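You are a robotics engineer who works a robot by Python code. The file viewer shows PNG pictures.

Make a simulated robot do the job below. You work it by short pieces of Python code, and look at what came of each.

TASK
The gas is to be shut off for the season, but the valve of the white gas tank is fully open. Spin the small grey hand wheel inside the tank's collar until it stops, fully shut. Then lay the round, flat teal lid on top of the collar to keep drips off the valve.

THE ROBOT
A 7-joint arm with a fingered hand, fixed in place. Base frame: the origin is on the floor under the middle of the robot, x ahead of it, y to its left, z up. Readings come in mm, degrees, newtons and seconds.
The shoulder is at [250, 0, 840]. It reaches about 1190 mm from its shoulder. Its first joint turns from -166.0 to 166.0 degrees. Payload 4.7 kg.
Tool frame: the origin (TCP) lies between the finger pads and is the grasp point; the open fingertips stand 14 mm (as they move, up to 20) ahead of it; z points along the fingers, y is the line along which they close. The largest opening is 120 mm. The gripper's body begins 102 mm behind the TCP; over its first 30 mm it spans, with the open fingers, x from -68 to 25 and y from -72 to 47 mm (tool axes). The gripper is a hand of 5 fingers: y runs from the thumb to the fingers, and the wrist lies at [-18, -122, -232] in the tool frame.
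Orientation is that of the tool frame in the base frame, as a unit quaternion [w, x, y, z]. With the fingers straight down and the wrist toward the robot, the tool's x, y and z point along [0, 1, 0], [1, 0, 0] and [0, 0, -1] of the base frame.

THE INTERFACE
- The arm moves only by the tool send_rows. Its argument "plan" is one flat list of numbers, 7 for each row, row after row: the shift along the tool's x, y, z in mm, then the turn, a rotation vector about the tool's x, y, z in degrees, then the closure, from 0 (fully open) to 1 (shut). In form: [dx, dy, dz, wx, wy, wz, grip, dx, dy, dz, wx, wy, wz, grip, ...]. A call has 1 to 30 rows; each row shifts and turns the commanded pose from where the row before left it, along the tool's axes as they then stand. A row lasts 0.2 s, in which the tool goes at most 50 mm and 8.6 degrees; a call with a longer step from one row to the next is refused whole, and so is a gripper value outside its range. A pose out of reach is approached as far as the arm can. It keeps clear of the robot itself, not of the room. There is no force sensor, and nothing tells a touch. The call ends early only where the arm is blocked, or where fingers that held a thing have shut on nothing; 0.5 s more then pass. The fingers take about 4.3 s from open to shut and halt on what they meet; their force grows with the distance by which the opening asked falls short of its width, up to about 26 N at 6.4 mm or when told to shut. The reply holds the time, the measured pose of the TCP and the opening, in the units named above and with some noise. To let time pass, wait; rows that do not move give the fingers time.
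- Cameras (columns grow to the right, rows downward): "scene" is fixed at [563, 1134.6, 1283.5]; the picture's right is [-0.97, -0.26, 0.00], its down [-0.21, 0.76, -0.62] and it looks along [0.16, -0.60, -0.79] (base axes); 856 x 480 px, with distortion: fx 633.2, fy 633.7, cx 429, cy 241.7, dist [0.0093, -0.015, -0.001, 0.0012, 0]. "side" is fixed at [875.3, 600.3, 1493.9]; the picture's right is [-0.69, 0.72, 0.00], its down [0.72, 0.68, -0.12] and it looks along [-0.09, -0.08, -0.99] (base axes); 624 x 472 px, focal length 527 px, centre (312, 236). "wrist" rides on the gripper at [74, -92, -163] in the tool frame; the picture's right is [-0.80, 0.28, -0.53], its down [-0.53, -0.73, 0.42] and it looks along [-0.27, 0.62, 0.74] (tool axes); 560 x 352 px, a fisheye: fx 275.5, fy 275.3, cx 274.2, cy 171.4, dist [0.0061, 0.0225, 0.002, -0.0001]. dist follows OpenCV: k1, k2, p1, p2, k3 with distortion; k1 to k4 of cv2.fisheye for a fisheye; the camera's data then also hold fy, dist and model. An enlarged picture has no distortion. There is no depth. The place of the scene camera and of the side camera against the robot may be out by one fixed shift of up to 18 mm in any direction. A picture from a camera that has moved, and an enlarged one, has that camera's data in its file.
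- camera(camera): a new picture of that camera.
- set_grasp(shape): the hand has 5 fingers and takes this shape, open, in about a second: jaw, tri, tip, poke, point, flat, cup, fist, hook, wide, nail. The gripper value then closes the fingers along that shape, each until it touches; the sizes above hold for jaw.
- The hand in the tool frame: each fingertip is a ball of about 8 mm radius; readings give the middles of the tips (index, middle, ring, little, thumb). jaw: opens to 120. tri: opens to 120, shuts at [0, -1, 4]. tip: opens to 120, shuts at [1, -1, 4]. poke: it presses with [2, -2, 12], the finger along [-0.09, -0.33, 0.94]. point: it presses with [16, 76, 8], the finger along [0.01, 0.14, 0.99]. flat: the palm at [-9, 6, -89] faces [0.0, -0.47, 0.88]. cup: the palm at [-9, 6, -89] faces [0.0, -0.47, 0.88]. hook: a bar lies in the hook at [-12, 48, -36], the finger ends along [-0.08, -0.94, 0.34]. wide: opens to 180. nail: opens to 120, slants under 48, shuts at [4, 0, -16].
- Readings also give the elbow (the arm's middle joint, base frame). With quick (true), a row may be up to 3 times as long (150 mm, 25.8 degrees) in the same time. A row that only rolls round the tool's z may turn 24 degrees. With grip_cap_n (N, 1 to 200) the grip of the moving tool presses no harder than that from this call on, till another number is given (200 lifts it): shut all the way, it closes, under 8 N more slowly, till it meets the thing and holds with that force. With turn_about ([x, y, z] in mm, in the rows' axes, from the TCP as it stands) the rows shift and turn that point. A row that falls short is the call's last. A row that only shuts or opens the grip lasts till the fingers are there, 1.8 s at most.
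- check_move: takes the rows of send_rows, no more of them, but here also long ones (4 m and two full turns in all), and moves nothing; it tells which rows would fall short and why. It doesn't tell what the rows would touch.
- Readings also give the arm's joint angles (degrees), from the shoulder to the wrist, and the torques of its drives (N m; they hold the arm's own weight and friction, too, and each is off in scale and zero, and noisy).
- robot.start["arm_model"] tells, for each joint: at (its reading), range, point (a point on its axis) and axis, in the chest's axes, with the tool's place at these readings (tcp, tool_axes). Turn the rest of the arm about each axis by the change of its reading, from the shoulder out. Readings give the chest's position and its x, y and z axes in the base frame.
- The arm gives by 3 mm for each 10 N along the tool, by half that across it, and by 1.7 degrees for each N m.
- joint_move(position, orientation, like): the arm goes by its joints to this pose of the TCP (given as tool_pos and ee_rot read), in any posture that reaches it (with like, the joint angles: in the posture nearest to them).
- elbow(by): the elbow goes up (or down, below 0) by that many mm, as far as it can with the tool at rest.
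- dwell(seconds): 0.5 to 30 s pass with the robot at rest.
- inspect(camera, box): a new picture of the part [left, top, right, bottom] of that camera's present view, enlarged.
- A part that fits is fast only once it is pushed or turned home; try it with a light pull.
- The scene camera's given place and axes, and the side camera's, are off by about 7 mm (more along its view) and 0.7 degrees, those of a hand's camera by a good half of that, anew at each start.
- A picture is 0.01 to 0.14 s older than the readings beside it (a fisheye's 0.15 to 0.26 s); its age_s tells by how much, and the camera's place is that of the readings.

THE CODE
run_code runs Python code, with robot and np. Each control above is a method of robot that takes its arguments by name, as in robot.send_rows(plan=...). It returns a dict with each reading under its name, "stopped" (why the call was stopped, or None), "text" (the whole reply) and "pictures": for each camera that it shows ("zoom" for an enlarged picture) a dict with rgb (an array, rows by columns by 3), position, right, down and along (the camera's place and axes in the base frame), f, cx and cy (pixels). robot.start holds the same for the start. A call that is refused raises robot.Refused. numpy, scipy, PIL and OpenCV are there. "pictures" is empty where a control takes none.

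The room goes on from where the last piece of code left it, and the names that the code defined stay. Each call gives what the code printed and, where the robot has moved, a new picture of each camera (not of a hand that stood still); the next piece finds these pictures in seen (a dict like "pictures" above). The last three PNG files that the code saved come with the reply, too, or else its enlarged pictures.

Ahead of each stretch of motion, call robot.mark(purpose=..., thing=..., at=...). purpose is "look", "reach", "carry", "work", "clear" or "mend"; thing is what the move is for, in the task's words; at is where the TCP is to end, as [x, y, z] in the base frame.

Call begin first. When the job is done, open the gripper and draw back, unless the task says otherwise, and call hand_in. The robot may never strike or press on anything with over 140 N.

Request:
begin()

```text
The code runs in /workdir/runs/start0.
t: 0.0
tool_pos: [411.6, 372.2, 660.5]
ee_rot: [0.0, 0.707, 0.707, 0.0]
gripper_width: 119.4
shape: jaw
fingertips: [[6.9, 67.5, 4.2], [-13.1, 67.9, 4.5], [-33.5, 69.5, 0.4], [-50.9, 66.5, -22.6], [-0.4, -69.2, 3.0]]
joint angles: [-83.7, -18.0, 53.9, 113.8, -59.9, 43.8, 133.4]
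joint torques: [-0.47, -14.01, -22.52, -10.65, -0.81, 0.92, 0.21]
elbow: [260.5, 101.8, 1244.3]
chest position: [250.2, 0.9, 840.7]
chest axes: [[1.0, 0.0, -0.0001], [0.0, 1.0, -0.0001], [0.0001, 0.0001, 1.0]]
at 0 s; pictures: scene, wrist, side
```

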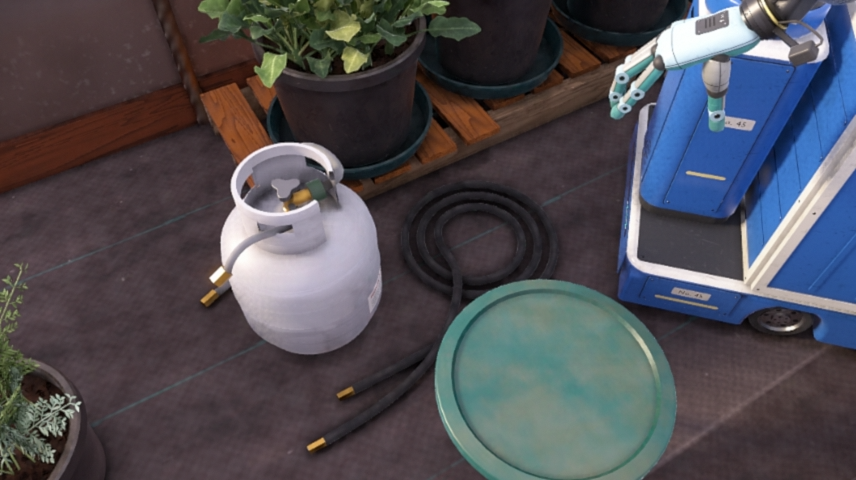

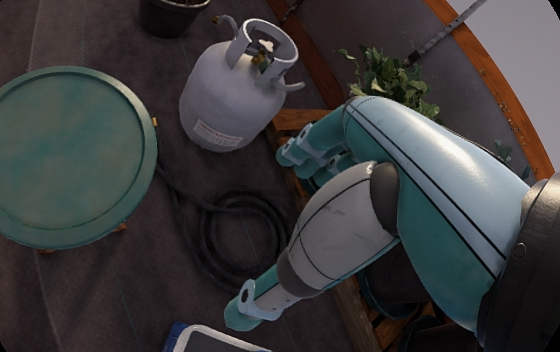

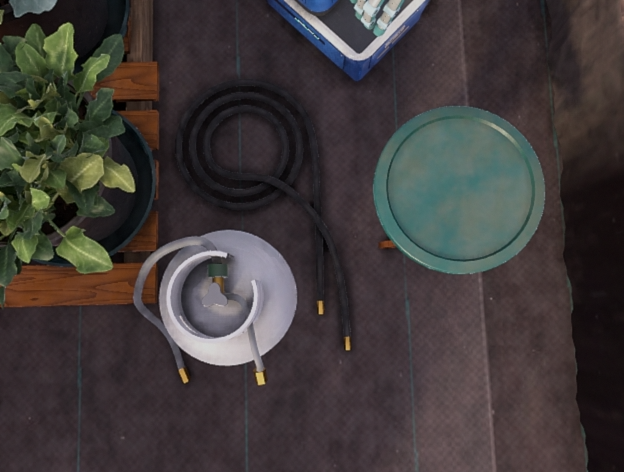

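```python
print(robot.start.keys())
print(robot.start['arm_model'])
for k,v in robot.start['pictures'].items(): print(k,{a:b for a,b in v.items() if a!='rgb'})
a=robot.inspect(camera='side',box=[150,230,290,350])
b=robot.inspect(camera='scene',box=[215,130,365,260])
c=robot.inspect(camera='wrist',box=[200,0,330,100])
for r in (a,b,c): print(r['text'], {k:(v if k!='rgb' else v.shape) for k,v in r['pictures']['zoom'].items()})
```

```text
dict_keys(['stopped', 'text', 't', 'tool_pos', 'ee_rot', 'gripper_width', 'shape', 'fingertips', 'joint angles', 'joint torques', 'elbow', 'chest position', 'chest axes', 'pictures', 'arm_model'])
{'at': [-83.72, -18.02, 53.85, 113.78, -59.86, 43.76, 133.35], 'range': [[-164.0, 164.0], [-84.0, 118.0], [-26.0, 95.0], [2.0, 147.0], [-164.0, 164.0], [-115.0, 115.0], [-172.0, 172.0]], 'point': [[-0.1, -0.1, -159.9], [-0.1, -0.1, 0.1], [-8.3, -75.1, 231.9], [11.0, 101.0, 404.7], [22.7, 207.1, 306.9], [39.0, 355.0, 53.3], [81.1, 355.0, -2.6]], 'axis': [[0.0001, 0.0001, -1.0], [-0.994, 0.1094, -0.0001], [-0.994, 0.1094, -0.0001], [-0.994, 0.1094, -0.0001], [0.0554, 0.5029, -0.8625], [-0.5808, -0.6865, -0.4376], [0.6018, 0.0, -0.7987]], 'slides': [False, False, False, False, False, False, False], 'tcp': [161.5, 372.8, -179.0], 'tool_axes': [[0.0, 1.0, 0.0001], [1.0, 0.0, -0.0001], [-0.0001, 0.0001, -1.0]]}
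scene {'position': array([ 563. , 1134.6, 1283.5]), 'right': array([-0.9652, -0.2616,  0.    ]), 'down': array([-0.2056,  0.7585, -0.6184]), 'along': array([ 0.1618, -0.5969, -0.7858]), 'f': 633.2, 'cx': 429.0, 'cy': 241.7, 'fy': 633.7, 'dist': array([ 0.0093, -0.015 , -0.001 ,  0.0012,  0.    ]), 'model': 'radial', 'age_s': 0.041}
wrist {'position': array([318.5, 446.2, 823.7]), 'right': array([ 0.2797, -0.8046,  0.5238]), 'down': array([-0.733 , -0.5313, -0.4247]), 'along': array([ 0.62  , -0.2652, -0.7384]), 'f': 275.5, 'cx': 274.2, 'cy': 171.4, 'fy': 275.3, 'dist': array([ 0.0061,  0.0225,  0.002 , -0.0001]), 'model': 'fisheye', 'age_s': 0.182}
side {'position': array([ 875.3,  600.3, 1493.9]), 'right': array([-0.6897,  0.7241,  0.    ]), 'down': array([ 0.7186,  0.6845, -0.1223]), 'along': array([-0.0886, -0.0844, -0.9925]), 'f': 527.4, 'cx': 312.0, 'cy': 236.0, 'age_s': 0.026}
3.93 times; it has an f, cx and cy of its own {'position': array([ 875.3,  600.3, 1493.9]), 'right': array([-0.6897,  0.7241,  0.    ]), 'down': array([ 0.7186,  0.6845, -0.1223]), 'along': array([-0.0886, -0.0844, -0.9925]), 'f': 2074.6, 'cx': 673.9, 'cy': 23.6, 'age_s': 0.026, 'rgb': (472, 624, 3)}
3.69 times; it has an f, cx and cy of its own {'position': array([ 563. , 1134.6, 1283.5]), 'right': array([-0.9652, -0.2616,  0.    ]), 'down': array([-0.2056,  0.7585, -0.6184]), 'along': array([ 0.1618, -0.5969, -0.7858]), 'f': 2335.5, 'cx': 940.7, 'cy': 411.4, 'age_s': 0.041, 'rgb': (479, 856, 3)}
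3.68 times; it has an f, cx and cy of its own {'position': array([318.5, 446.2, 823.7]), 'right': array([ 0.2797, -0.8046,  0.5238]), 'down': array([-0.733 , -0.5313, -0.4247]), 'along': array([ 0.62  , -0.2652, -0.7384]), 'f': 1015.1, 'cx': 321.2, 'cy': 785.8, 'age_s': 0.182, 'rgb': (560, 560, 3)}
at 0 s; pictures: 002_zoom.png, 003_zoom.png, 004_zoom.png
```

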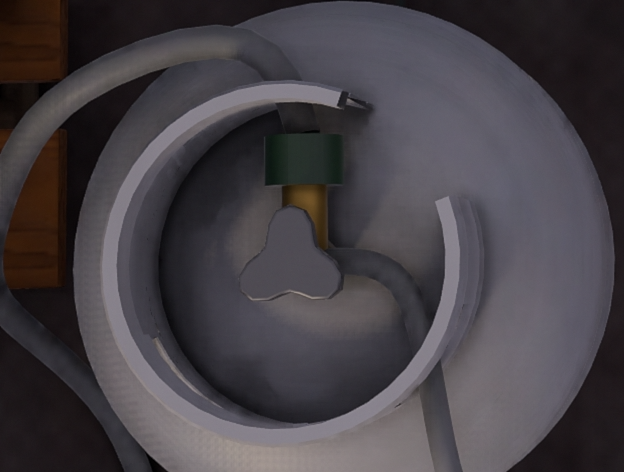

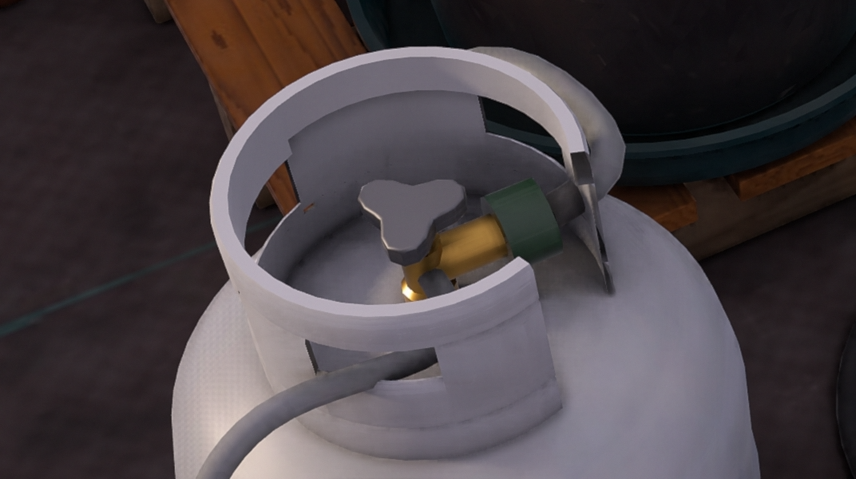

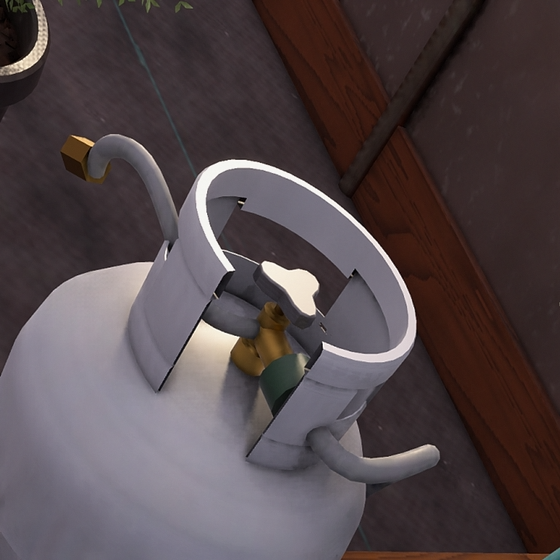

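```python
Zs,Zc,Zw=[r['pictures']['zoom'] for r in (a,b,c)]
P0=robot.start['pictures']
a2=robot.inspect(camera='side',box=[360,90,560,290])
b2=robot.inspect(camera='scene',box=[410,260,710,480])
c2=robot.inspect(camera='wrist',box=[0,50,190,280])
Ls,Lc,Lw=[r['pictures']['zoom'] for r in (a2,b2,c2)]
for r in (a2,b2,c2): print(r['text'], {k:(v if k!='rgb' else v.shape) for k,v in r['pictures']['zoom'].items()})
```

```text
2.36 times; it has an f, cx and cy of its own {'position': array([ 875.3,  600.3, 1493.9]), 'right': array([-0.6897,  0.7241,  0.    ]), 'down': array([ 0.7186,  0.6845, -0.1223]), 'along': array([-0.0886, -0.0844, -0.9925]), 'f': 1244.8, 'cx': -37.3, 'cy': 344.6, 'age_s': 0.026, 'rgb': (472, 624, 3)}
2.18 times; it has an f, cx and cy of its own {'position': array([ 563. , 1134.6, 1283.5]), 'right': array([-0.9652, -0.2616,  0.    ]), 'down': array([-0.2056,  0.7585, -0.6184]), 'along': array([ 0.1618, -0.5969, -0.7858]), 'f': 1379.7, 'cx': 143.4, 'cy': -39.9, 'age_s': 0.041, 'rgb': (479, 856, 3)}
1.53 times; it has an f, cx and cy of its own {'position': array([318.5, 446.2, 823.7]), 'right': array([ 0.2797, -0.8046,  0.5238]), 'down': array([-0.733 , -0.5313, -0.4247]), 'along': array([ 0.62  , -0.2652, -0.7384]), 'f': 422.3, 'cx': 683.0, 'cy': 298.0, 'age_s': 0.182, 'rgb': (560, 560, 3)}
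at 0 s; pictures: 005_zoom.png, 006_zoom.png, 007_zoom.png
```

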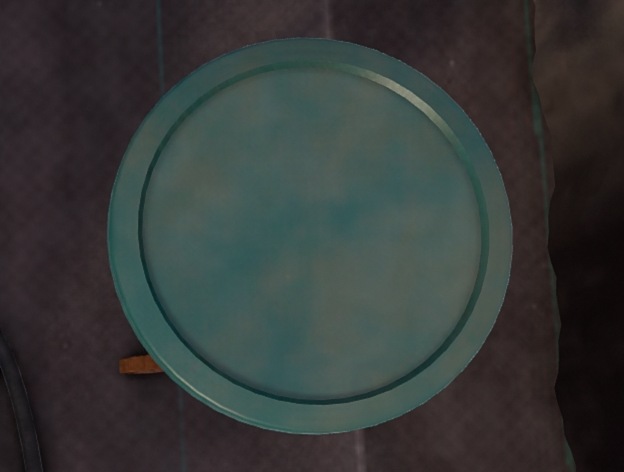

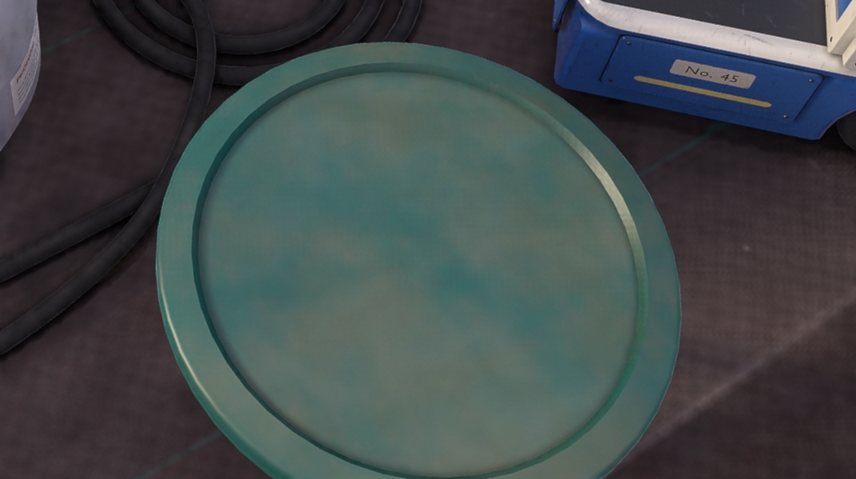

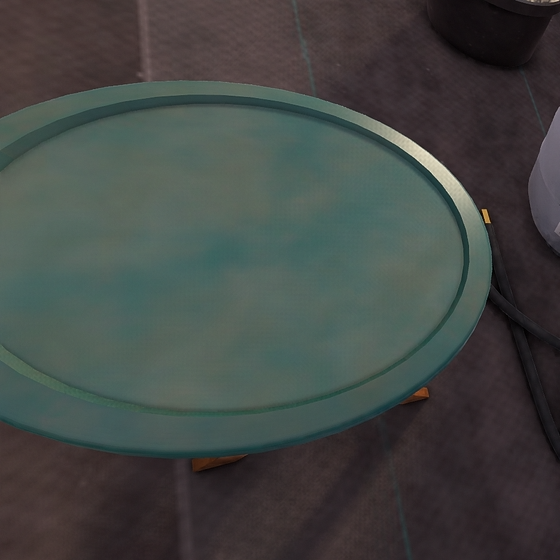

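```python
import cv2
from PIL import Image, ImageDraw
from scipy.optimize import least_squares
from scipy.spatial.transform import Rotation as Rot
def Rc(c):
    M=np.array([c['right'],c['down'],c['along']],float)
    u,s,vt=np.linalg.svd(M); return u@vt
def ray(c,uv):
    uv=np.array(uv,float).reshape(-1,1,2)
    K=np.array([[c['f'],0,c['cx']],[0,c.get('fy',c['f']),c['cy']],[0,0,1]])
    if c.get('model')=='fisheye': p=cv2.fisheye.undistortPoints(uv,K,np.array(c['dist']))
    elif c.get('model')=='radial': p=cv2.undistortPoints(uv,K,np.array(c['dist']))
    else: p=cv2.undistortPoints(uv,K,None)
    p=p.reshape(-1,2); d=np.c_[p,np.ones(len(p))]@Rc(c)
    return d/np.linalg.norm(d,axis=1)[:,None]
def proj(c,P):
    P=np.array(P,float).reshape(-1,3); q=(P-c['position'])@Rc(c).T
    K=np.array([[c['f'],0,c['cx']],[0,c.get('fy',c['f']),c['cy']],[0,0,1]])
    z=np.zeros(3)
    if c.get('model')=='fisheye': return cv2.fisheye.projectPoints(q.reshape(-1,1,3),z,z,K,np.array(c['dist']))[0].reshape(-1,2)
    return cv2.projectPoints(q,z,z,K,np.array(c['dist']) if c.get('model')=='radial' else None)[0].reshape(-1,2)
def tri(obs):
    A=np.zeros((3,3));b=np.zeros(3)
    for c,uv in obs:
        d=ray(c,uv)[0];M=np.eye(3)-np.outer(d,d);A+=M;b+=M@c['position']
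    p=np.linalg.solve(A,b)
    e=[np.linalg.norm(np.cross(p-c['position'],ray(c,uv)[0])) for c,uv in obs]
    return p.round(1),np.round(e,1)
def onz(c,uv,z):
    d=ray(c,uv); return c['position']+d*((z-c['position'][2])/d[:,2])[:,None]
np.set_printoptions(suppress=True,precision=2,linewidth=150)
print('wheel top centre',tri([(Zs,(291,260)),(Zc,(411,207)),(Zw,(292,286))]))
print('wheel 2',tri([(Zs,(291,260)),(Zc,(411,207))]),tri([(Zs,(291,260)),(Zw,(292,286))]),tri([(Zc,(411,207)),(Zw,(292,286))]))
print('collar end A',tri([(Zs,(442,198)),(Zc,(523,260)),(Zw,(230,271))]))
print('collar end B',tri([(Zs,(340,98)),(Zc,(578,152)),(Zw,(324,346))]))
a=robot.inspect(camera='side',box=[185,265,245,325])
b=robot.inspect(camera='scene',box=[255,165,325,225])
c=robot.inspect(camera='wrist',box=[240,20,290,70])
Ws,Wc,Ww=[r['pictures']['zoom'] for r in (a,b,c)]
```

```text
wheel top centre (array([1005. ,  455.6,  449. ]), array([ 4.5, 12. ,  9.3]))
wheel 2 (array([1002.2,  460.4,  469.6]), array([4.9, 4.9])) (array([1000.9,  457. ,  442.5]), array([3., 3.])) (array([1012. ,  454.2,  445. ]), array([10., 10.]))
collar end A (array([929.8, 490.8, 471.9]), array([ 4.6, 11.3,  8.3]))
collar end B (array([929.6, 419.3, 472.3]), array([ 4.9, 11.4,  8. ]))
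at 0 s; pictures: 008_zoom.png, 009_zoom.png, 010_zoom.png
```

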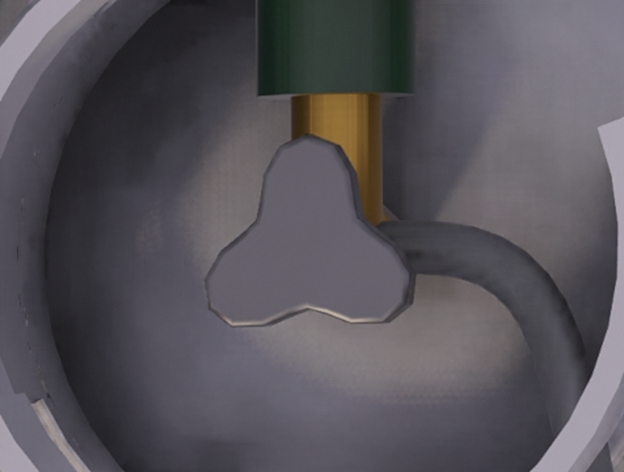

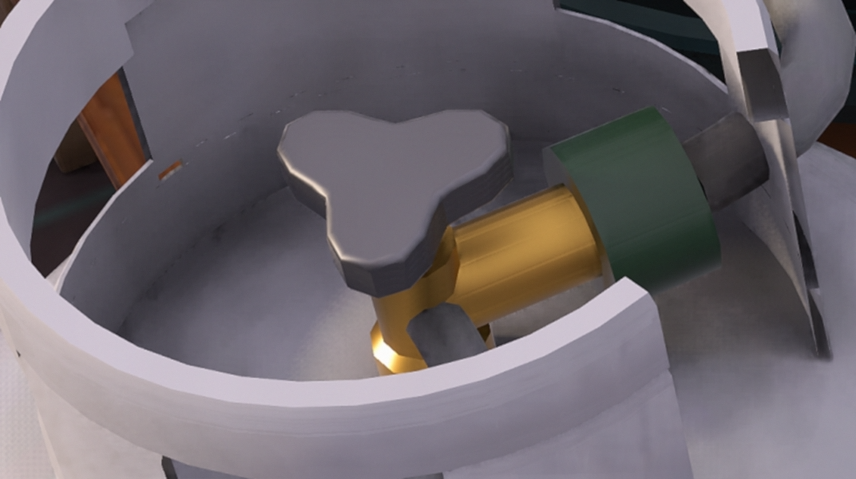

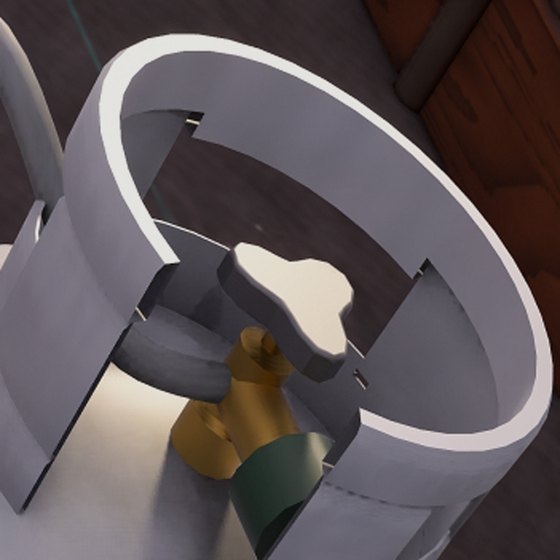

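```python
a=robot.inspect(camera='scene',box=[590,0,830,140])
b=robot.inspect(camera='side',box=[320,0,440,90])
c=robot.inspect(camera='wrist',box=[200,90,440,350])
Hc,Hs,Hw=[r['pictures']['zoom'] for r in (a,b,c)]
def pose(r):
    q=r['ee_rot']; return np.array(r['tool_pos'],float),Rot.from_quat([q[1],q[2],q[3],q[0]]).as_matrix()
p0,R0=pose(robot.start)
tips=p0+np.array(robot.start['fingertips'])@R0.T
print(tips)
def overlay(c,pts,name,r=4,lines=None,scale=1):
    im=Image.fromarray(c['rgb'].astype(np.uint8))
    if scale!=1: im=im.resize((int(im.width*scale),int(im.height*scale)),Image.LANCZOS)
    d=ImageDraw.Draw(im)
    if pts is not None:
        for u,v in (proj(c,pts)+.5)*scale-.5: d.ellipse([u-r,v-r,u+r,v+r],outline=(255,0,0))
    for L in (lines or []):
        d.line([tuple(x) for x in (proj(c,L)+.5)*scale-.5],fill=(255,255,0))
    im.save(name)
overlay(Hc,tips,'o1.png');overlay(Hs,tips,'o2.png');overlay(Hw,tips,'o3.png')
print(proj(Hc,tips),proj(Hs,tips),proj(Hw,tips))
```

```text
[[479.1 379.1 656.3]
 [479.5 359.1 656. ]
 [481.1 338.7 660.1]
 [478.1 321.3 683.1]
 [342.4 371.8 657.5]]
[[118.14 433.57]
 [120.86 403.94]
 [123.19 366.18]
 [146.02 300.49]
 [450.42 477.53]] [[ 308.87  193.18]
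 [ 262.46  154.12]
 [ 214.1   109.81]
 [ 186.89   28.9 ]
 [ 576.6  -109.77]] [[189.69 138.67]
 [219.2  158.73]
 [253.59 173.36]
 [308.05 177.47]
 [108.01 431.41]]
at 0 s; pictures: o1.png, o2.png, o3.png
```

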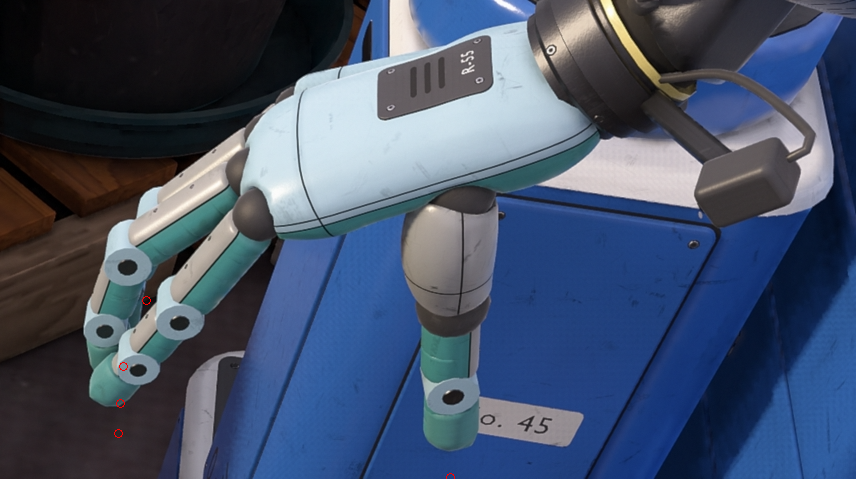

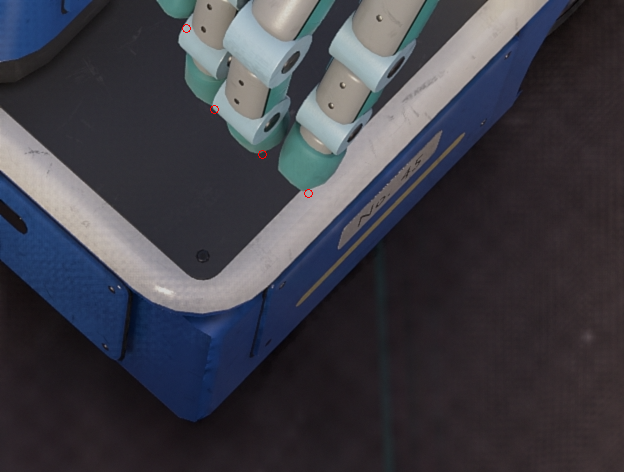

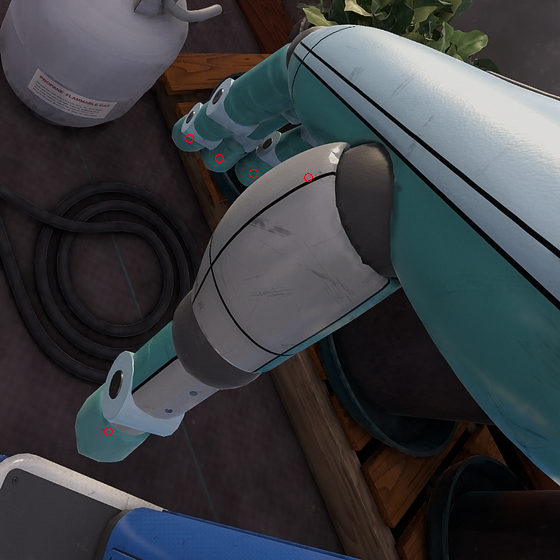

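```python
a=robot.inspect(camera='scene',box=[190,250,400,470])
b=robot.inspect(camera='side',box=[170,280,370,400])
c=robot.inspect(camera='scene',box=[600,180,780,330])
Tc,Ts,Bc=[r['pictures']['zoom'] for r in (a,b,c)]
```

```text
at 0 s; pictures: 014_zoom.png, 015_zoom.png, 016_zoom.png
```

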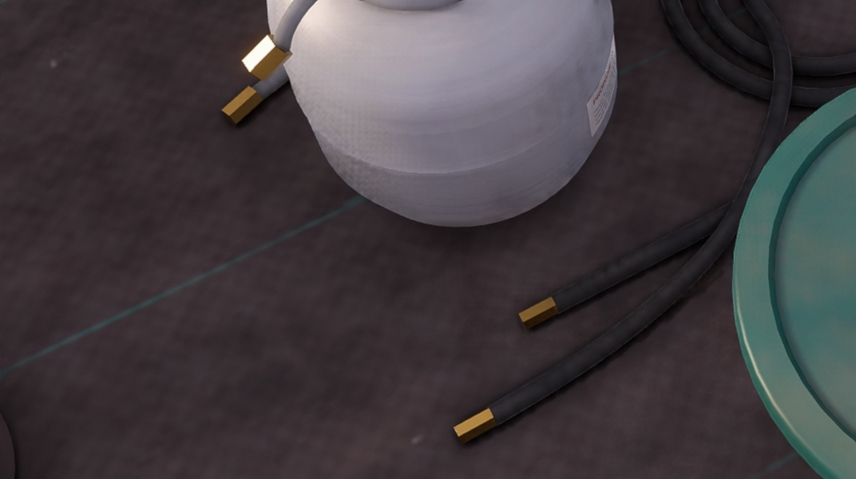

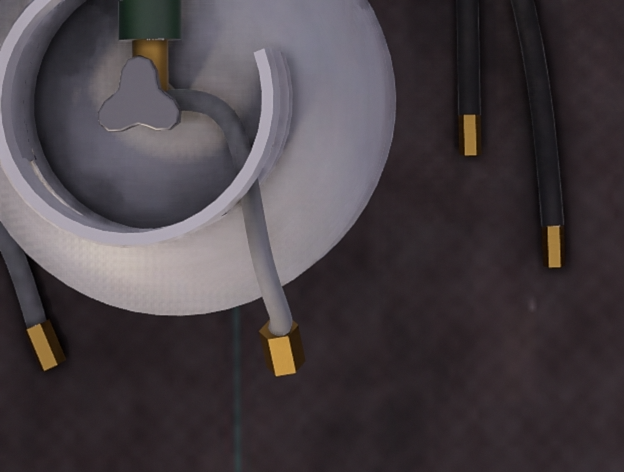

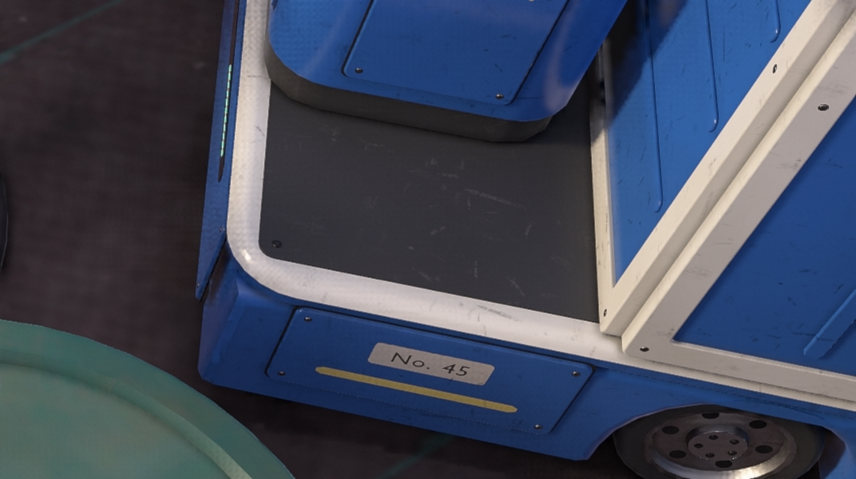

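```python
def tag(c,name,Rt=None):
    c['cam']=name
    if Rt is not None: c['Rt']=Rt
    return c
for c in (Zs,Ls,Ws,Hs,Ts,P0['side']): tag(c,'side')
for c in (Zc,Lc,Wc,Hc,Tc,Bc,P0['scene']): tag(c,'scene')
for c in (Zw,Lw,Ww,Hw,P0['wrist']): tag(c,'wrist',R0)
def corr(c,x):
    i={'scene':0,'side':6,'wrist':12}[c['cam']]
    dp=x[i:i+3];dr=np.radians(x[i+3:i+6]);M=Rc(c)
    n=dict(c); n['position']=c['position']+M.T@dp+(x[18:21] if i<12 else 0)
    M2=Rot.from_rotvec(dr).as_matrix()@M
    n['right'],n['down'],n['along']=M2
    return n
ties={
 'wheel':[(Ws,(309,248),3),(Wc,(391,173),4),(Ww,(296,297),5)],
 'notch1':[(Ws,(260,219),3),(Wc,(394,123),3)],
 'notch2':[(Ws,(358,218),3),(Wc,(442,200),3),(Ww,(283,301),4)],
 'notch3':[(Ws,(307,307),3),(Wc,(329,195),3)],
 'endAin':[(Zs,(435,200),1.5),(Wc,(626,277),3),(Ww,(178,262),3)],
 'endAout':[(Zs,(449,196),1.5),(Wc,(648,291),3),(Ww,(163,265),3)],
 'endBin':[(Zs,(337,106),1.5),(Wc,(738,51),3),(Ww,(360,409),3)],
 'endBout':[(Zs,(342,92),1.5),(Wc,(768,48),3),(Ww,(362,422),3)],
 'h1':[(Ts,(470,135),1.5),(Tc,(538,312),1.5)],
 'h2':[(Ts,(554,246),1.5),(Tc,(475,425),1.5),(Lw,(486,216),1.5)],
 'h3':[(Ts,(45,345),1.5),(Tc,(242,104),1.5)],
 'h4':[(Ts,(282,350),3),(Tc,(265,57),3),(Zw,(84,158),5)],
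 'spot':[(Ts,(532,304),2),(Tc,(417,439),2)],
 'screw':[(Hs,(203,256),1.5),(Bc,(277,244),1.5),(Hw,(15,480),1.5)],
 'screw2':[(Hs,(274,291),2),(Bc,(308,319),2)],
 'yl':[(Hs,(299,304),2),(Bc,(317,370),2)],
 'yr':[(Hs,(463,135),2),(Bc,(517,409),2)],
}
known=[(tips[0],Hc,(109,385),5),(tips[4],Hc,(451,428),5),(tips[0],Hs,(305,163),6),(tips[1],Hs,(255,128),7),(tips[2],Hs,(208,80),7),
       (tips[0],Hw,(188,135),4),(tips[1],Hw,(219,157),4),(tips[2],Hw,(251,172),4),(tips[4],Hw,(105,432),6)]
zprior={'spot':(0,2),'h1':(9,3),'h2':(9,3),'h3':(9,3)}
def bundle():
    names=list(ties)
    X0=np.concatenate([np.zeros(21)]+[tri([(c,uv) for c,uv,s in ties[n]])[0] for n in names])
    sig=np.array([4,4,7,.5,.5,.5]*2+[2.5,2.5,3.5,.3,.3,.3]+[9,9,9])
    def f(X):
        r=[X[:21]/sig];cache={}
        def C(c):
            if id(c) not in cache: cache[id(c)]=corr(c,X)
            return cache[id(c)]
        for i,n in enumerate(names):
            P=X[21+3*i:24+3*i]
            for c,uv,s in ties[n]: r.append((proj(C(c),P)[0]-uv)/s)
            if n in zprior: r.append([(P[2]-zprior[n][0])/zprior[n][1]])
        for P,c,uv,s in known: r.append((proj(C(c),P)[0]-uv)/s)
        return np.concatenate(r)
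    s=least_squares(f,X0,loss='soft_l1',f_scale=2)
    cov=np.linalg.inv(s.jac.T@s.jac);sd=np.sqrt(np.diag(cov))
    print('cost',s.cost,len(s.fun)-len(X0));print(s.x[:21].reshape(-1,3))
    pts={}
    for i,n in enumerate(names):
        pts[n]=s.x[21+3*i:24+3*i]
        print(n,pts[n],sd[21+3*i:24+3*i],[np.round(proj(corr(c,s.x),pts[n])[0]-uv,1) for c,uv,_ in ties[n]])
    print([np.round(proj(corr(c,s.x),P)[0]-uv,1) for P,c,uv,_ in known])
    return s.x[:21],pts
XC,PT=bundle()
```

```text
cost 114.57586217794449 57
[[ 0.89 -0.71  6.69]
 [ 0.49 -0.21 -0.48]
 [ 2.07  2.05  0.24]
 [ 0.1   0.37 -0.39]
 [ 2.04  0.93  0.19]
 [ 0.03  0.17 -0.02]
 [-1.78  4.46 -7.91]]
wheel [1005.37  457.39  438.55] [3.19 2.66 2.51] [array([ 0.8, -0.3]), array([-0.9,  1.5]), array([6.4, 0.2])]
notch1 [1009.13  443.9   440.49] [3.2  2.72 2.61] [array([-0.5,  2.5]), array([ 2.2, -0.4])]
notch2 [991.46 461.56 439.23] [3.13 2.62 2.41] [array([1.9, 0.5]), array([-1.3, -2.5]), array([-2.2,  4.3])]
notch3 [1016.02  467.15  439.14] [3.24 2.76 2.63] [array([ 0.3, -1.3]), array([-1.1,  0.2])]
endAin [932.41 491.79 462.72] [2.86 2.4  2.14] [array([0.6, 0.7]), array([ 0.2, -0.7]), array([0.9, 0.9])]
endAout [926.23 494.89 462.86] [2.83 2.39 2.12] [array([-0.2, -0.2]), array([0.2, 0.9]), array([ 0.7, -0.7])]
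endBin [932.28 423.5  462.75] [2.82 2.32 2.12] [array([-0.4, -0.4]), array([0.1, 0.6]), array([-0.2, -0.7])]
endBout [925.89 420.92 463.18] [2.79 2.29 2.1 ] [array([-0.2,  0.6]), array([ 1.1, -0.6]), array([-0.6,  0.1])]
h1 [879.7  631.14   9.98] [3.93 3.94 2.66] [array([-0.4, -0.4]), array([-0.1,  0.6])]
h2 [900.02 750.08   6.89] [4.15 4.24 2.84] [array([-1.9, -1.3]), array([0.1, 0.1]), array([-46.2, -33.6])]
h3 [1268.5   484.8    10.33] [5.38 4.69 2.8 ] [array([-0.6,  0.1]), array([0.4, 0.8])]
h4 [1064.19  631.19  380.74] [4.06 3.46 4.06] [array([ 0.1, -0.6]), array([-0.6,  0.4]), array([ 0.9, -0.2])]
spot [949.86 773.29  -0.31] [4.41 4.44 1.92] [array([0.6, 0.1]), array([-0.2, -0.6])]
screw [327.24 248.07 186.5 ] [2.2  2.88 4.92] [array([0.4, 1.5]), array([ 0.9, -0.3]), array([2.9, 1. ])]
screw2 [297.66 275.03 145.91] [2.86 3.41 5.99] [array([ 0.7, -2.2]), array([-3.2,  1. ])]
yl [275.73 278.82  99.36] [2.96 3.57 6.38] [array([-0.4,  1.2]), array([ 1.6, -0.6])]
yr [145.72 278.76 100.62] [3.48 3.91 6.92] [array([ 0.2, -0.5]), array([-0.6,  0.2])]
[array([1.6, 1.3]), array([-4.6, -0.2]), array([-2.3, -2.9]), array([ 0.6, -6.9]), array([-1.6, -3.3]), array([-0.9,  1.6]), array([-2.2, -0.3]), array([ 0.3, -0.6]), array([-1.6, -3.5])]
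at 0 s; pictures: none, as the robot has not moved
```

```python
ties['h1'].append(ties['h2'].pop())
XC,PT=bundle()
C=lambda c:corr(c,XC)
def circfit(P):
    A=np.c_[2*P[:,:2],np.ones(len(P))];s=np.linalg.lstsq(A,(P[:,:2]**2).sum(1),rcond=None)[0]
    r=np.sqrt(s[2]+s[0]**2+s[1]**2);return s[:2],r,(np.linalg.norm(P[:,:2]-s[:2],axis=1)-r).std()
zc=PT['endAin'][2]
print('collar inner',circfit(onz(C(Zs),[(435,200),(337,106),(117,265),(280,430),(445,265),(280,101)],zc)))
print('collar outer',circfit(onz(C(Zs),[(449,196),(342,92),(103,265),(280,444),(459,265),(280,85)],zc)))
wo=[(309,135),(283,147),(266,177),(260,219),(222,249),(206,280),(210,312),(234,326),(270,325),(307,309),(345,321),(385,322),(407,303),(412,274),(394,245),(358,218),(351,175),(336,146)]
W=onz(C(Ws),wo,PT['wheel'][2]);wc=W.mean(0);print(wc)
d=W-wc;print(np.c_[np.hypot(d[:,0],d[:,1]),np.degrees(np.arctan2(d[:,1],d[:,0]))])
def lidedge(c):
    im=cv2.GaussianBlur(c['rgb'].astype(np.float32),(0,0),1)
    m=((im[...,1]-im[...,0])>3).astype(np.uint8)
    m=cv2.morphologyEx(m,cv2.MORPH_OPEN,np.ones((7,7)))
    cs,_=cv2.findContours(m,cv2.RETR_EXTERNAL,cv2.CHAIN_APPROX_NONE)
    k=max(cs,key=cv2.contourArea).reshape(-1,2);h,w=m.shape
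    return k[(k[:,0]>3)&(k[:,0]<w-4)&(k[:,1]>3)&(k[:,1]<h-4)][::5]
E=[(c,lidedge(c)) for c in (Ls,Lc,Lw)]
for z in range(400,520,10):
    print(z,[ (lambda s:(s[0].round(1),round(s[1],1),round(s[2],1)))(circfit(onz(C(c),e,z))) for c,e in E])
```

```text
cost 12.086905237496877 57
[[ 1.38  0.87  3.49]
 [ 0.67 -0.14 -0.45]
 [-0.15  1.3  -1.55]
 [ 0.29  0.14 -0.27]
 [ 0.79  0.25 -0.13]
 [ 0.16  0.02  0.23]
 [-1.22  2.28 -5.63]]
wheel [1007.47  457.98  435.76] [3.16 2.65 2.45] [array([ 0.3, -0.6]), array([-0.7,  2.1]), array([ 5.7, -0.9])]
notch1 [1011.18  444.59  438.06] [3.16 2.71 2.56] [array([-0.5,  2.4]), array([ 2.1, -0.4])]
notch2 [993.5  462.12 436.49] [3.09 2.6  2.31] [array([1.3, 0.2]), array([-1.2, -2.1]), array([-2.8,  3.1])]
notch3 [1018.07  467.98  436.79] [3.2  2.75 2.58] [array([ 0.3, -1.4]), array([-1.2,  0.3])]
endAin [934.13 492.27 460.05] [2.83 2.39 2.07] [array([0.2, 0.6]), array([ 0.6, -0.1]), array([0.9, 0.3])]
endAout [927.91 495.38 460.2 ] [2.8  2.38 2.06] [array([-0.6, -0.3]), array([0.7, 1.6]), array([ 0.7, -1.3])]
endBin [934.03 423.76 460.24] [2.79 2.31 2.05] [array([-0.5, -0.4]), array([0.2, 0.5]), array([-0.7, -0.9])]
endBout [927.61 421.17 460.69] [2.76 2.29 2.03] [array([-0.3,  0.6]), array([ 1.2, -0.8]), array([-1.1, -0. ])]
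h1 [880.42 635.16  10.38] [3.92 3.7  2.59] [array([-0.1, -0.2]), array([-0.7,  0. ]), array([-0.7,  1.4])]
h2 [899.97 755.58   9.34] [4.15 4.04 2.6 ] [array([-0. , -0.6]), array([-0.6,  0.3])]
h3 [1270.27  488.84    9.56] [5.38 4.54 2.72] [array([-0.2, -0.1]), array([0. , 0.4])]
h4 [1066.67  632.75  377.01] [4.03 3.44 4.08] [array([-0.7, -1.1]), array([-0.4,  1.2]), array([ 0.3, -1.8])]
spot [950.39 777.72  -0.42] [4.43 4.29 1.93] [array([ 0.8, -0.1]), array([-0.5, -0.8])]
screw [326.12 247.79 182.71] [2.19 2.71 4.84] [array([-0.2,  1.1]), array([ 1.1, -0.5]), array([0.4, 0.4])]
screw2 [296.53 275.54 142.59] [2.83 3.25 5.92] [array([ 0.7, -2.1]), array([-3.1,  1. ])]
yl [274.56 279.6   96.04] [2.95 3.4  6.33] [array([-0.5,  1.3]), array([ 1.7, -0.6])]
yr [144.   279.32  97.35] [3.44 3.73 6.86] [array([ 0.1, -0.3]), array([-0.4,  0.1])]
[array([ 1.4, -0. ]), array([-5.8, -1.4]), array([ 0.8, -0.4]), array([ 3.9, -4.5]), array([ 2., -1.]), array([0.4, 2. ]), array([-1.1,  0.2]), array([ 1.2, -0.1]), array([-0.1, -3.6])]
collar inner (array([1008.21,  458.55]), np.float64(81.0629984160849), np.float64(0.5310273699467866))
collar outer (array([1007.87,  458.14]), np.float64(88.13913235147032), np.float64(0.4005108302651352))
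[1007.88  458.13  435.76]
[[  28.67 -135.6 ]
 [  26.59 -121.28]
 [  21.26 -104.91]
 [  14.55  -77.75]
 [  21.88  -46.6 ]
 [  26.88  -29.81]
 [  29.17  -13.87]
 [  26.65   -0.28]
 [  21.2    17.27]
 [  15.04   43.05]
 [  20.42   71.29]
 [  26.85   90.41]
 [  28.53  105.02]
 [  26.98  119.89]
 [  21.57  135.97]
 [  14.56  165.58]
 [  21.26 -165.71]
 [  26.67 -150.48]]
400 [(array([499.3, 667.6]), np.float64(180.1), np.float64(0.7)), (array([489.7, 687.9]), np.float64(178.9), np.float64(1.0)), (array([471.9, 654.6]), np.float64(170.1), np.float64(4.4))]
410 [(array([502.7, 667. ]), np.float64(178.4), np.float64(0.7)), (array([490.5, 693. ]), np.float64(176.8), np.float64(1.0)), (array([468.3, 649.7]), np.float64(166.1), np.float64(4.3))]
420 [(array([506.2, 666.4]), np.float64(176.8), np.float64(0.7)), (array([491.3, 698.1]), np.float64(174.8), np.float64(1.0)), (array([464.7, 644.7]), np.float64(162.1), np.float64(4.2))]
430 [(array([509.6, 665.8]), np.float64(175.1), np.float64(0.7)), (array([492.1, 703.2]), np.float64(172.7), np.float64(1.0)), (array([461.1, 639.8]), np.float64(158.1), np.float64(4.1))]
440 [(array([513.1, 665.2]), np.float64(173.5), np.float64(0.7)), (array([492.9, 708.4]), np.float64(170.7), np.float64(0.9)), (array([457.4, 634.9]), np.float64(154.1), np.float64(4.0))]
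450 [(array([516.5, 664.6]), np.float64(171.8), np.float64(0.7)), (array([493.7, 713.5]), np.float64(168.6), np.float64(0.9)), (array([453.8, 629.9]), np.float64(150.0), np.float64(3.9))]
460 [(array([520., 664.]), np.float64(170.2), np.float64(0.7)), (array([494.5, 718.6]), np.float64(166.6), np.float64(0.9)), (array([450.2, 625. ]), np.float64(146.0), np.float64(3.8))]
470 [(array([523.4, 663.5]), np.float64(168.5), np.float64(0.7)), (array([495.4, 723.7]), np.float64(164.5), np.float64(0.9)), (array([446.6, 620.1]), np.float64(142.0), np.float64(3.7))]
480 [(array([526.9, 662.9]), np.float64(166.9), np.float64(0.7)), (array([496.2, 728.8]), np.float64(162.5), np.float64(0.9)), (array([443. , 615.1]), np.float64(138.0), np.float64(3.6))]
490 [(array([530.3, 662.3]), np.float64(165.2), np.float64(0.7)), (array([497. , 733.9]), np.float64(160.4), np.float64(0.9)), (array([439.3, 610.2]), np.float64(134.0), np.float64(3.5))]
500 [(array([533.8, 661.7]), np.float64(163.6), np.float64(0.7)), (array([497.8, 739. ]), np.float64(158.4), np.float64(0.9)), (array([435.7, 605.3]), np.float64(130.0), np.float64(3.4))]
510 [(array([537.2, 661.1]), np.float64(161.9), np.float64(0.7)), (array([498.6, 744.2]), np.float64(156.4), np.float64(0.9)), (array([432.1, 600.4]), np.float64(126.0), np.float64(3.2))]
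at 0 s; pictures: none, as the robot has not moved
```

```python
for z in range(345,385,5):
    print(z,[ (lambda s:(s[0].round(1),float(round(s[1],1)),float(round(s[2],1))))(circfit(onz(C(c),e,z))) for c,e in E])
a=robot.inspect(camera='wrist',box=[20,190,160,280])
b=robot.inspect(camera='side',box=[368,215,438,275])
c=robot.inspect(camera='scene',box=[425,390,535,480])
Lw2=tag(a['pictures']['zoom'],'wrist',R0);Ls2=tag(b['pictures']['zoom'],'side');Lc2=tag(c['pictures']['zoom'],'scene')
```

```text
345 [(array([480.3, 670.8]), 189.2, 0.8), (array([485.2, 659.8]), 190.1, 1.1), (array([491.8, 681.7]), 192.2, 5.0)]
350 [(array([482. , 670.5]), 188.3, 0.8), (array([485.6, 662.3]), 189.1, 1.0), (array([490. , 679.3]), 190.2, 4.9)]
355 [(array([483.8, 670.2]), 187.5, 0.8), (array([486. , 664.9]), 188.1, 1.0), (array([488.2, 676.8]), 188.1, 4.9)]
360 [(array([485.5, 669.9]), 186.7, 0.8), (array([486.4, 667.5]), 187.0, 1.0), (array([486.4, 674.3]), 186.1, 4.8)]
365 [(array([487.2, 669.6]), 185.9, 0.8), (array([486.8, 670. ]), 186.0, 1.0), (array([484.6, 671.9]), 184.1, 4.7)]
370 [(array([488.9, 669.3]), 185.0, 0.8), (array([487.2, 672.6]), 185.0, 1.0), (array([482.8, 669.4]), 182.1, 4.7)]
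375 [(array([490.7, 669. ]), 184.2, 0.8), (array([487.6, 675.1]), 184.0, 1.0), (array([481. , 666.9]), 180.1, 4.6)]
380 [(array([492.4, 668.8]), 183.4, 0.8), (array([488. , 677.7]), 182.9, 1.0), (array([479.1, 664.5]), 178.1, 4.6)]
at 0 s; pictures: 017_zoom.png, 018_zoom.png, 019_zoom.png
```

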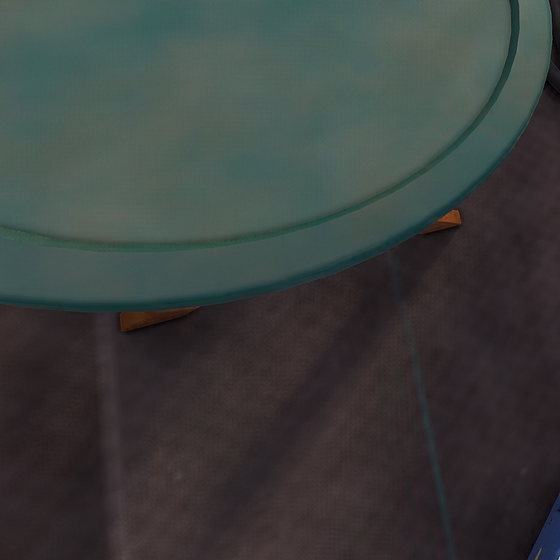

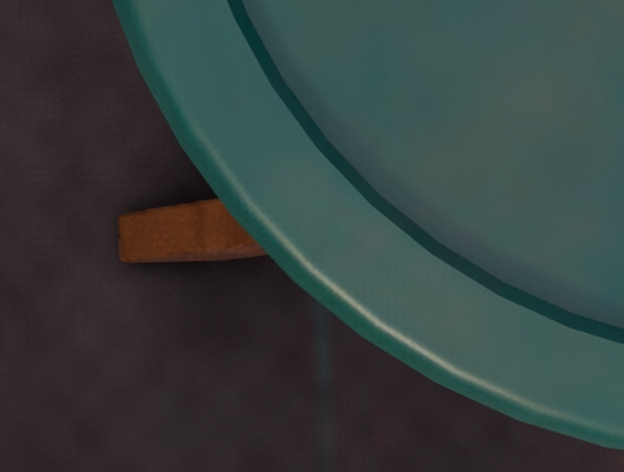

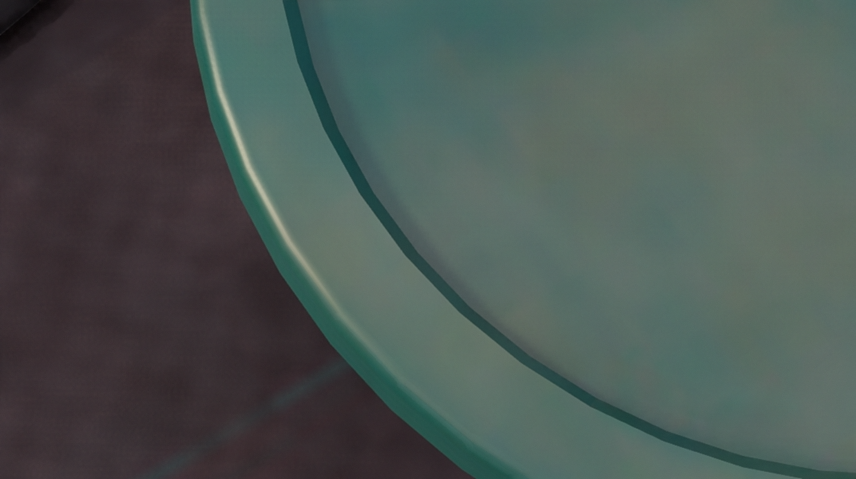

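```python
a=robot.inspect(camera='side',box=[0,0,200,310])
b=robot.inspect(camera='scene',box=[180,0,500,150])
c=robot.inspect(camera='wrist',box=[320,30,460,140])
Ps=tag(a['pictures']['zoom'],'side');Pc=tag(b['pictures']['zoom'],'scene');Pw=tag(c['pictures']['zoom'],'wrist',R0)
print('green',tri([(C(Zs),(304,159)),(C(Zc),(523,222))]))
print('leaf',tri([(C(P0['side']),(85,250)),(C(P0['scene']),(270,68))]))
print('leaf2',tri([(C(P0['side']),(120,176)),(C(P0['scene']),(354,58))]))
print('wheel bottom',tri([(C(Wc),(375,296)),(C(Ww),(218,272))]))
```

```text
green (array([969.6, 420.1, 397. ]), array([0.1, 0.1]))
leaf (array([1108.4,  236.4,  512.8]), array([7.1, 7.1]))
leaf2 (array([959.8, 185.7, 525.9]), array([1.6, 1.6]))
wheel bottom (array([1001.7,  485. ,  426.4]), array([0.1, 0.1]))
at 0 s; pictures: 020_zoom.png, 021_zoom.png, 022_zoom.png
```

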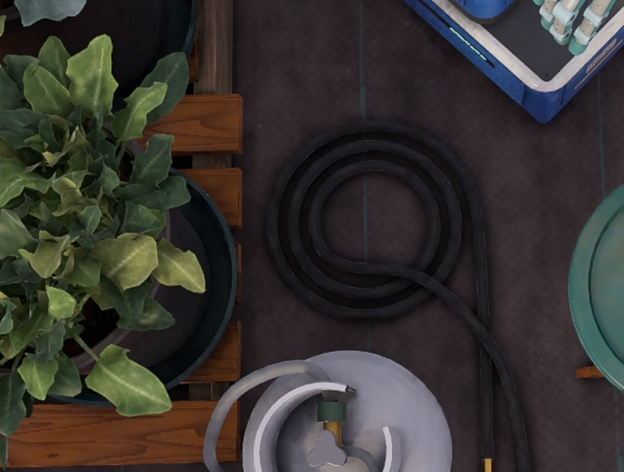

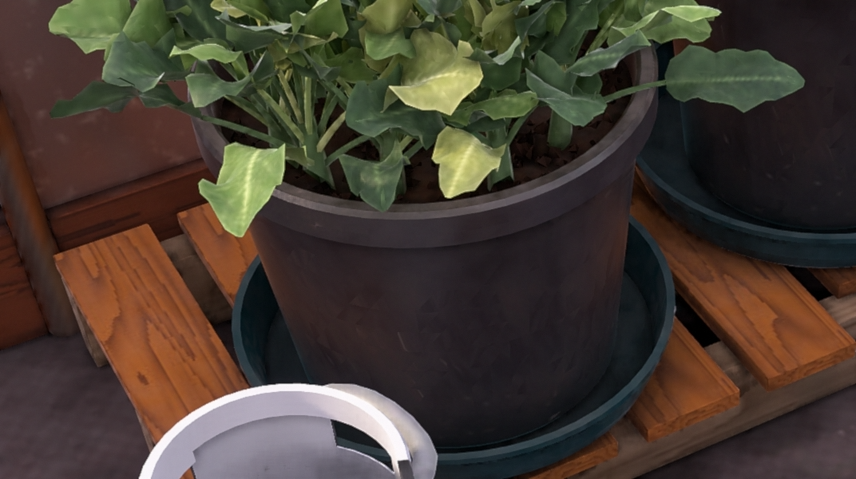

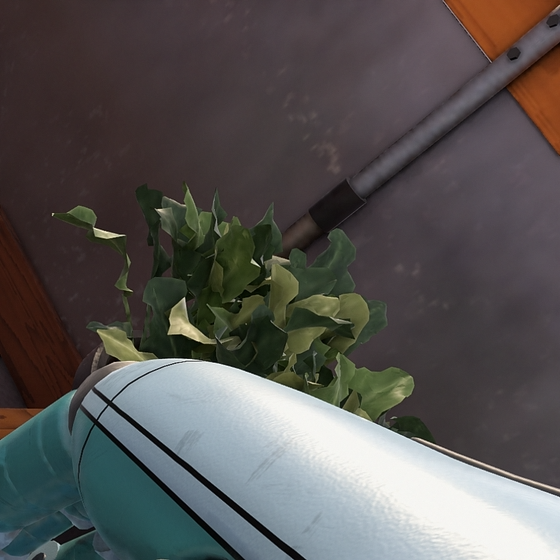

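```python
from scipy.spatial.transform import Slerp
def Rdown(yaw):
    a=np.radians(yaw);y=np.array([np.cos(a),np.sin(a),0]);z=np.array([0,0,-1.]);return np.c_[np.cross(y,z),y,z]
def rows_from(p,R,poses):
    out=[]
    for P,Q,g in poses:
        out+=list(R.T@(np.array(P)-p))+list(np.degrees(Rot.from_matrix(R.T@Q).as_rotvec()))+[g];p=np.array(P,float);R=Q
    return [float(x) for x in out]
AM=robot.start['arm_model'];CH=np.array([250,0,840.])
def fk(q,full=False):
    T=np.eye(4);pts=[];axs=[]
    for i in range(7):
        p=np.array(AM['point'][i]);a=np.array(AM['axis'][i]);a=a/np.linalg.norm(a)
        pts.append(T[:3,:3]@p+T[:3,3]+CH);axs.append(T[:3,:3]@a)
        M=np.eye(4);M[:3,:3]=Rot.from_rotvec(a*np.radians(q[i]-AM['at'][i])).as_matrix();M[:3,3]=p-M[:3,:3]@p
        T=T@M
    P=T[:3,:3]@np.array(AM['tcp'])+T[:3,3]+CH;R=T[:3,:3]@np.array(AM['tool_axes']).T
    return (P,R,np.array(pts),np.array(axs)) if full else (P,R)
rng=np.array(AM['range'])
def ik(P,R,q0,w=0.02):
    q0=np.clip(q0,rng[:,0]+.01,rng[:,1]-.01)
    def f(q):
        p,r=fk(q);return np.r_[p-P,5*np.degrees(Rot.from_matrix(r@R.T).as_rotvec()),w*(q-q0)]
    s=least_squares(f,q0,bounds=(rng[:,0],rng[:,1]));return s.x,np.linalg.norm(s.fun[:6])
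WC=np.array([1007.9,458.1,436.])
q=np.array(AM['at'])
for t in np.linspace(0,1,8):
    q,e=ik(p0+(WC-p0)*t,Rdown(105*t),q)
for yaw in range(105,-80,-15):
    q,e=ik(WC,Rdown(yaw),q);print(yaw,q.round(0),round(e,1))
plan=rows_from(p0,R0,[(WC+[0,0,90],Rdown(105),.4),(WC,Rdown(105),.4)]+[(WC,Rdown(y),.4) for y in range(90,-80,-15)])
print(robot.check_move(plan=plan)['text'])
```

```text
105 [ -23.   76.   26.   13. -139.  -66.   81.] 0.0
90 [ -23.   65.   36.   19. -136.  -52.   87.] 0.0
75 [ -24.   58.   43.   25. -133.  -39.   96.] 0.0
60 [ -26.   53.   46.   31. -132.  -27.  107.] 0.0
45 [ -28.   51.   42.   41. -135.  -15.  122.] 0.0
30 [ -30.   69.   -4.   77. -129.   -0.  129.] 0.4
15 [-32.  71.  -8.  79. -83.  10.  97.] 0.1
0 [-35.  73.  -8.  77. -72.  21. 100.] 0.0
-15 [-37.  75.  -9.  73. -63.  32. 104.] 0.0
-30 [-38.  78. -10.  67. -54.  44. 108.] 0.0
-45 [-39.  83. -12.  59. -46.  56. 112.] 0.0
-60 [-39.  89. -13.  46. -39.  70. 117.] 0.0
-75 [-39. 101. -10.  16. -33.  90. 119.] 1.0
would fall short: row 8 (row 8: the arm can't take that pose from this posture; short by 0.0 mm and 16.0 degrees; another posture of the arm reaches the last pose)
fingertips at the last pose, as now bent (base frame): [[1032.0, 395.0, 432.0], [1013.0, 390.0, 431.0], [994.0, 384.0, 436.0], [976.0, 381.0, 458.0], [990.0, 525.0, 433.0]]
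at 0 s; pictures: scene, wrist, side
```

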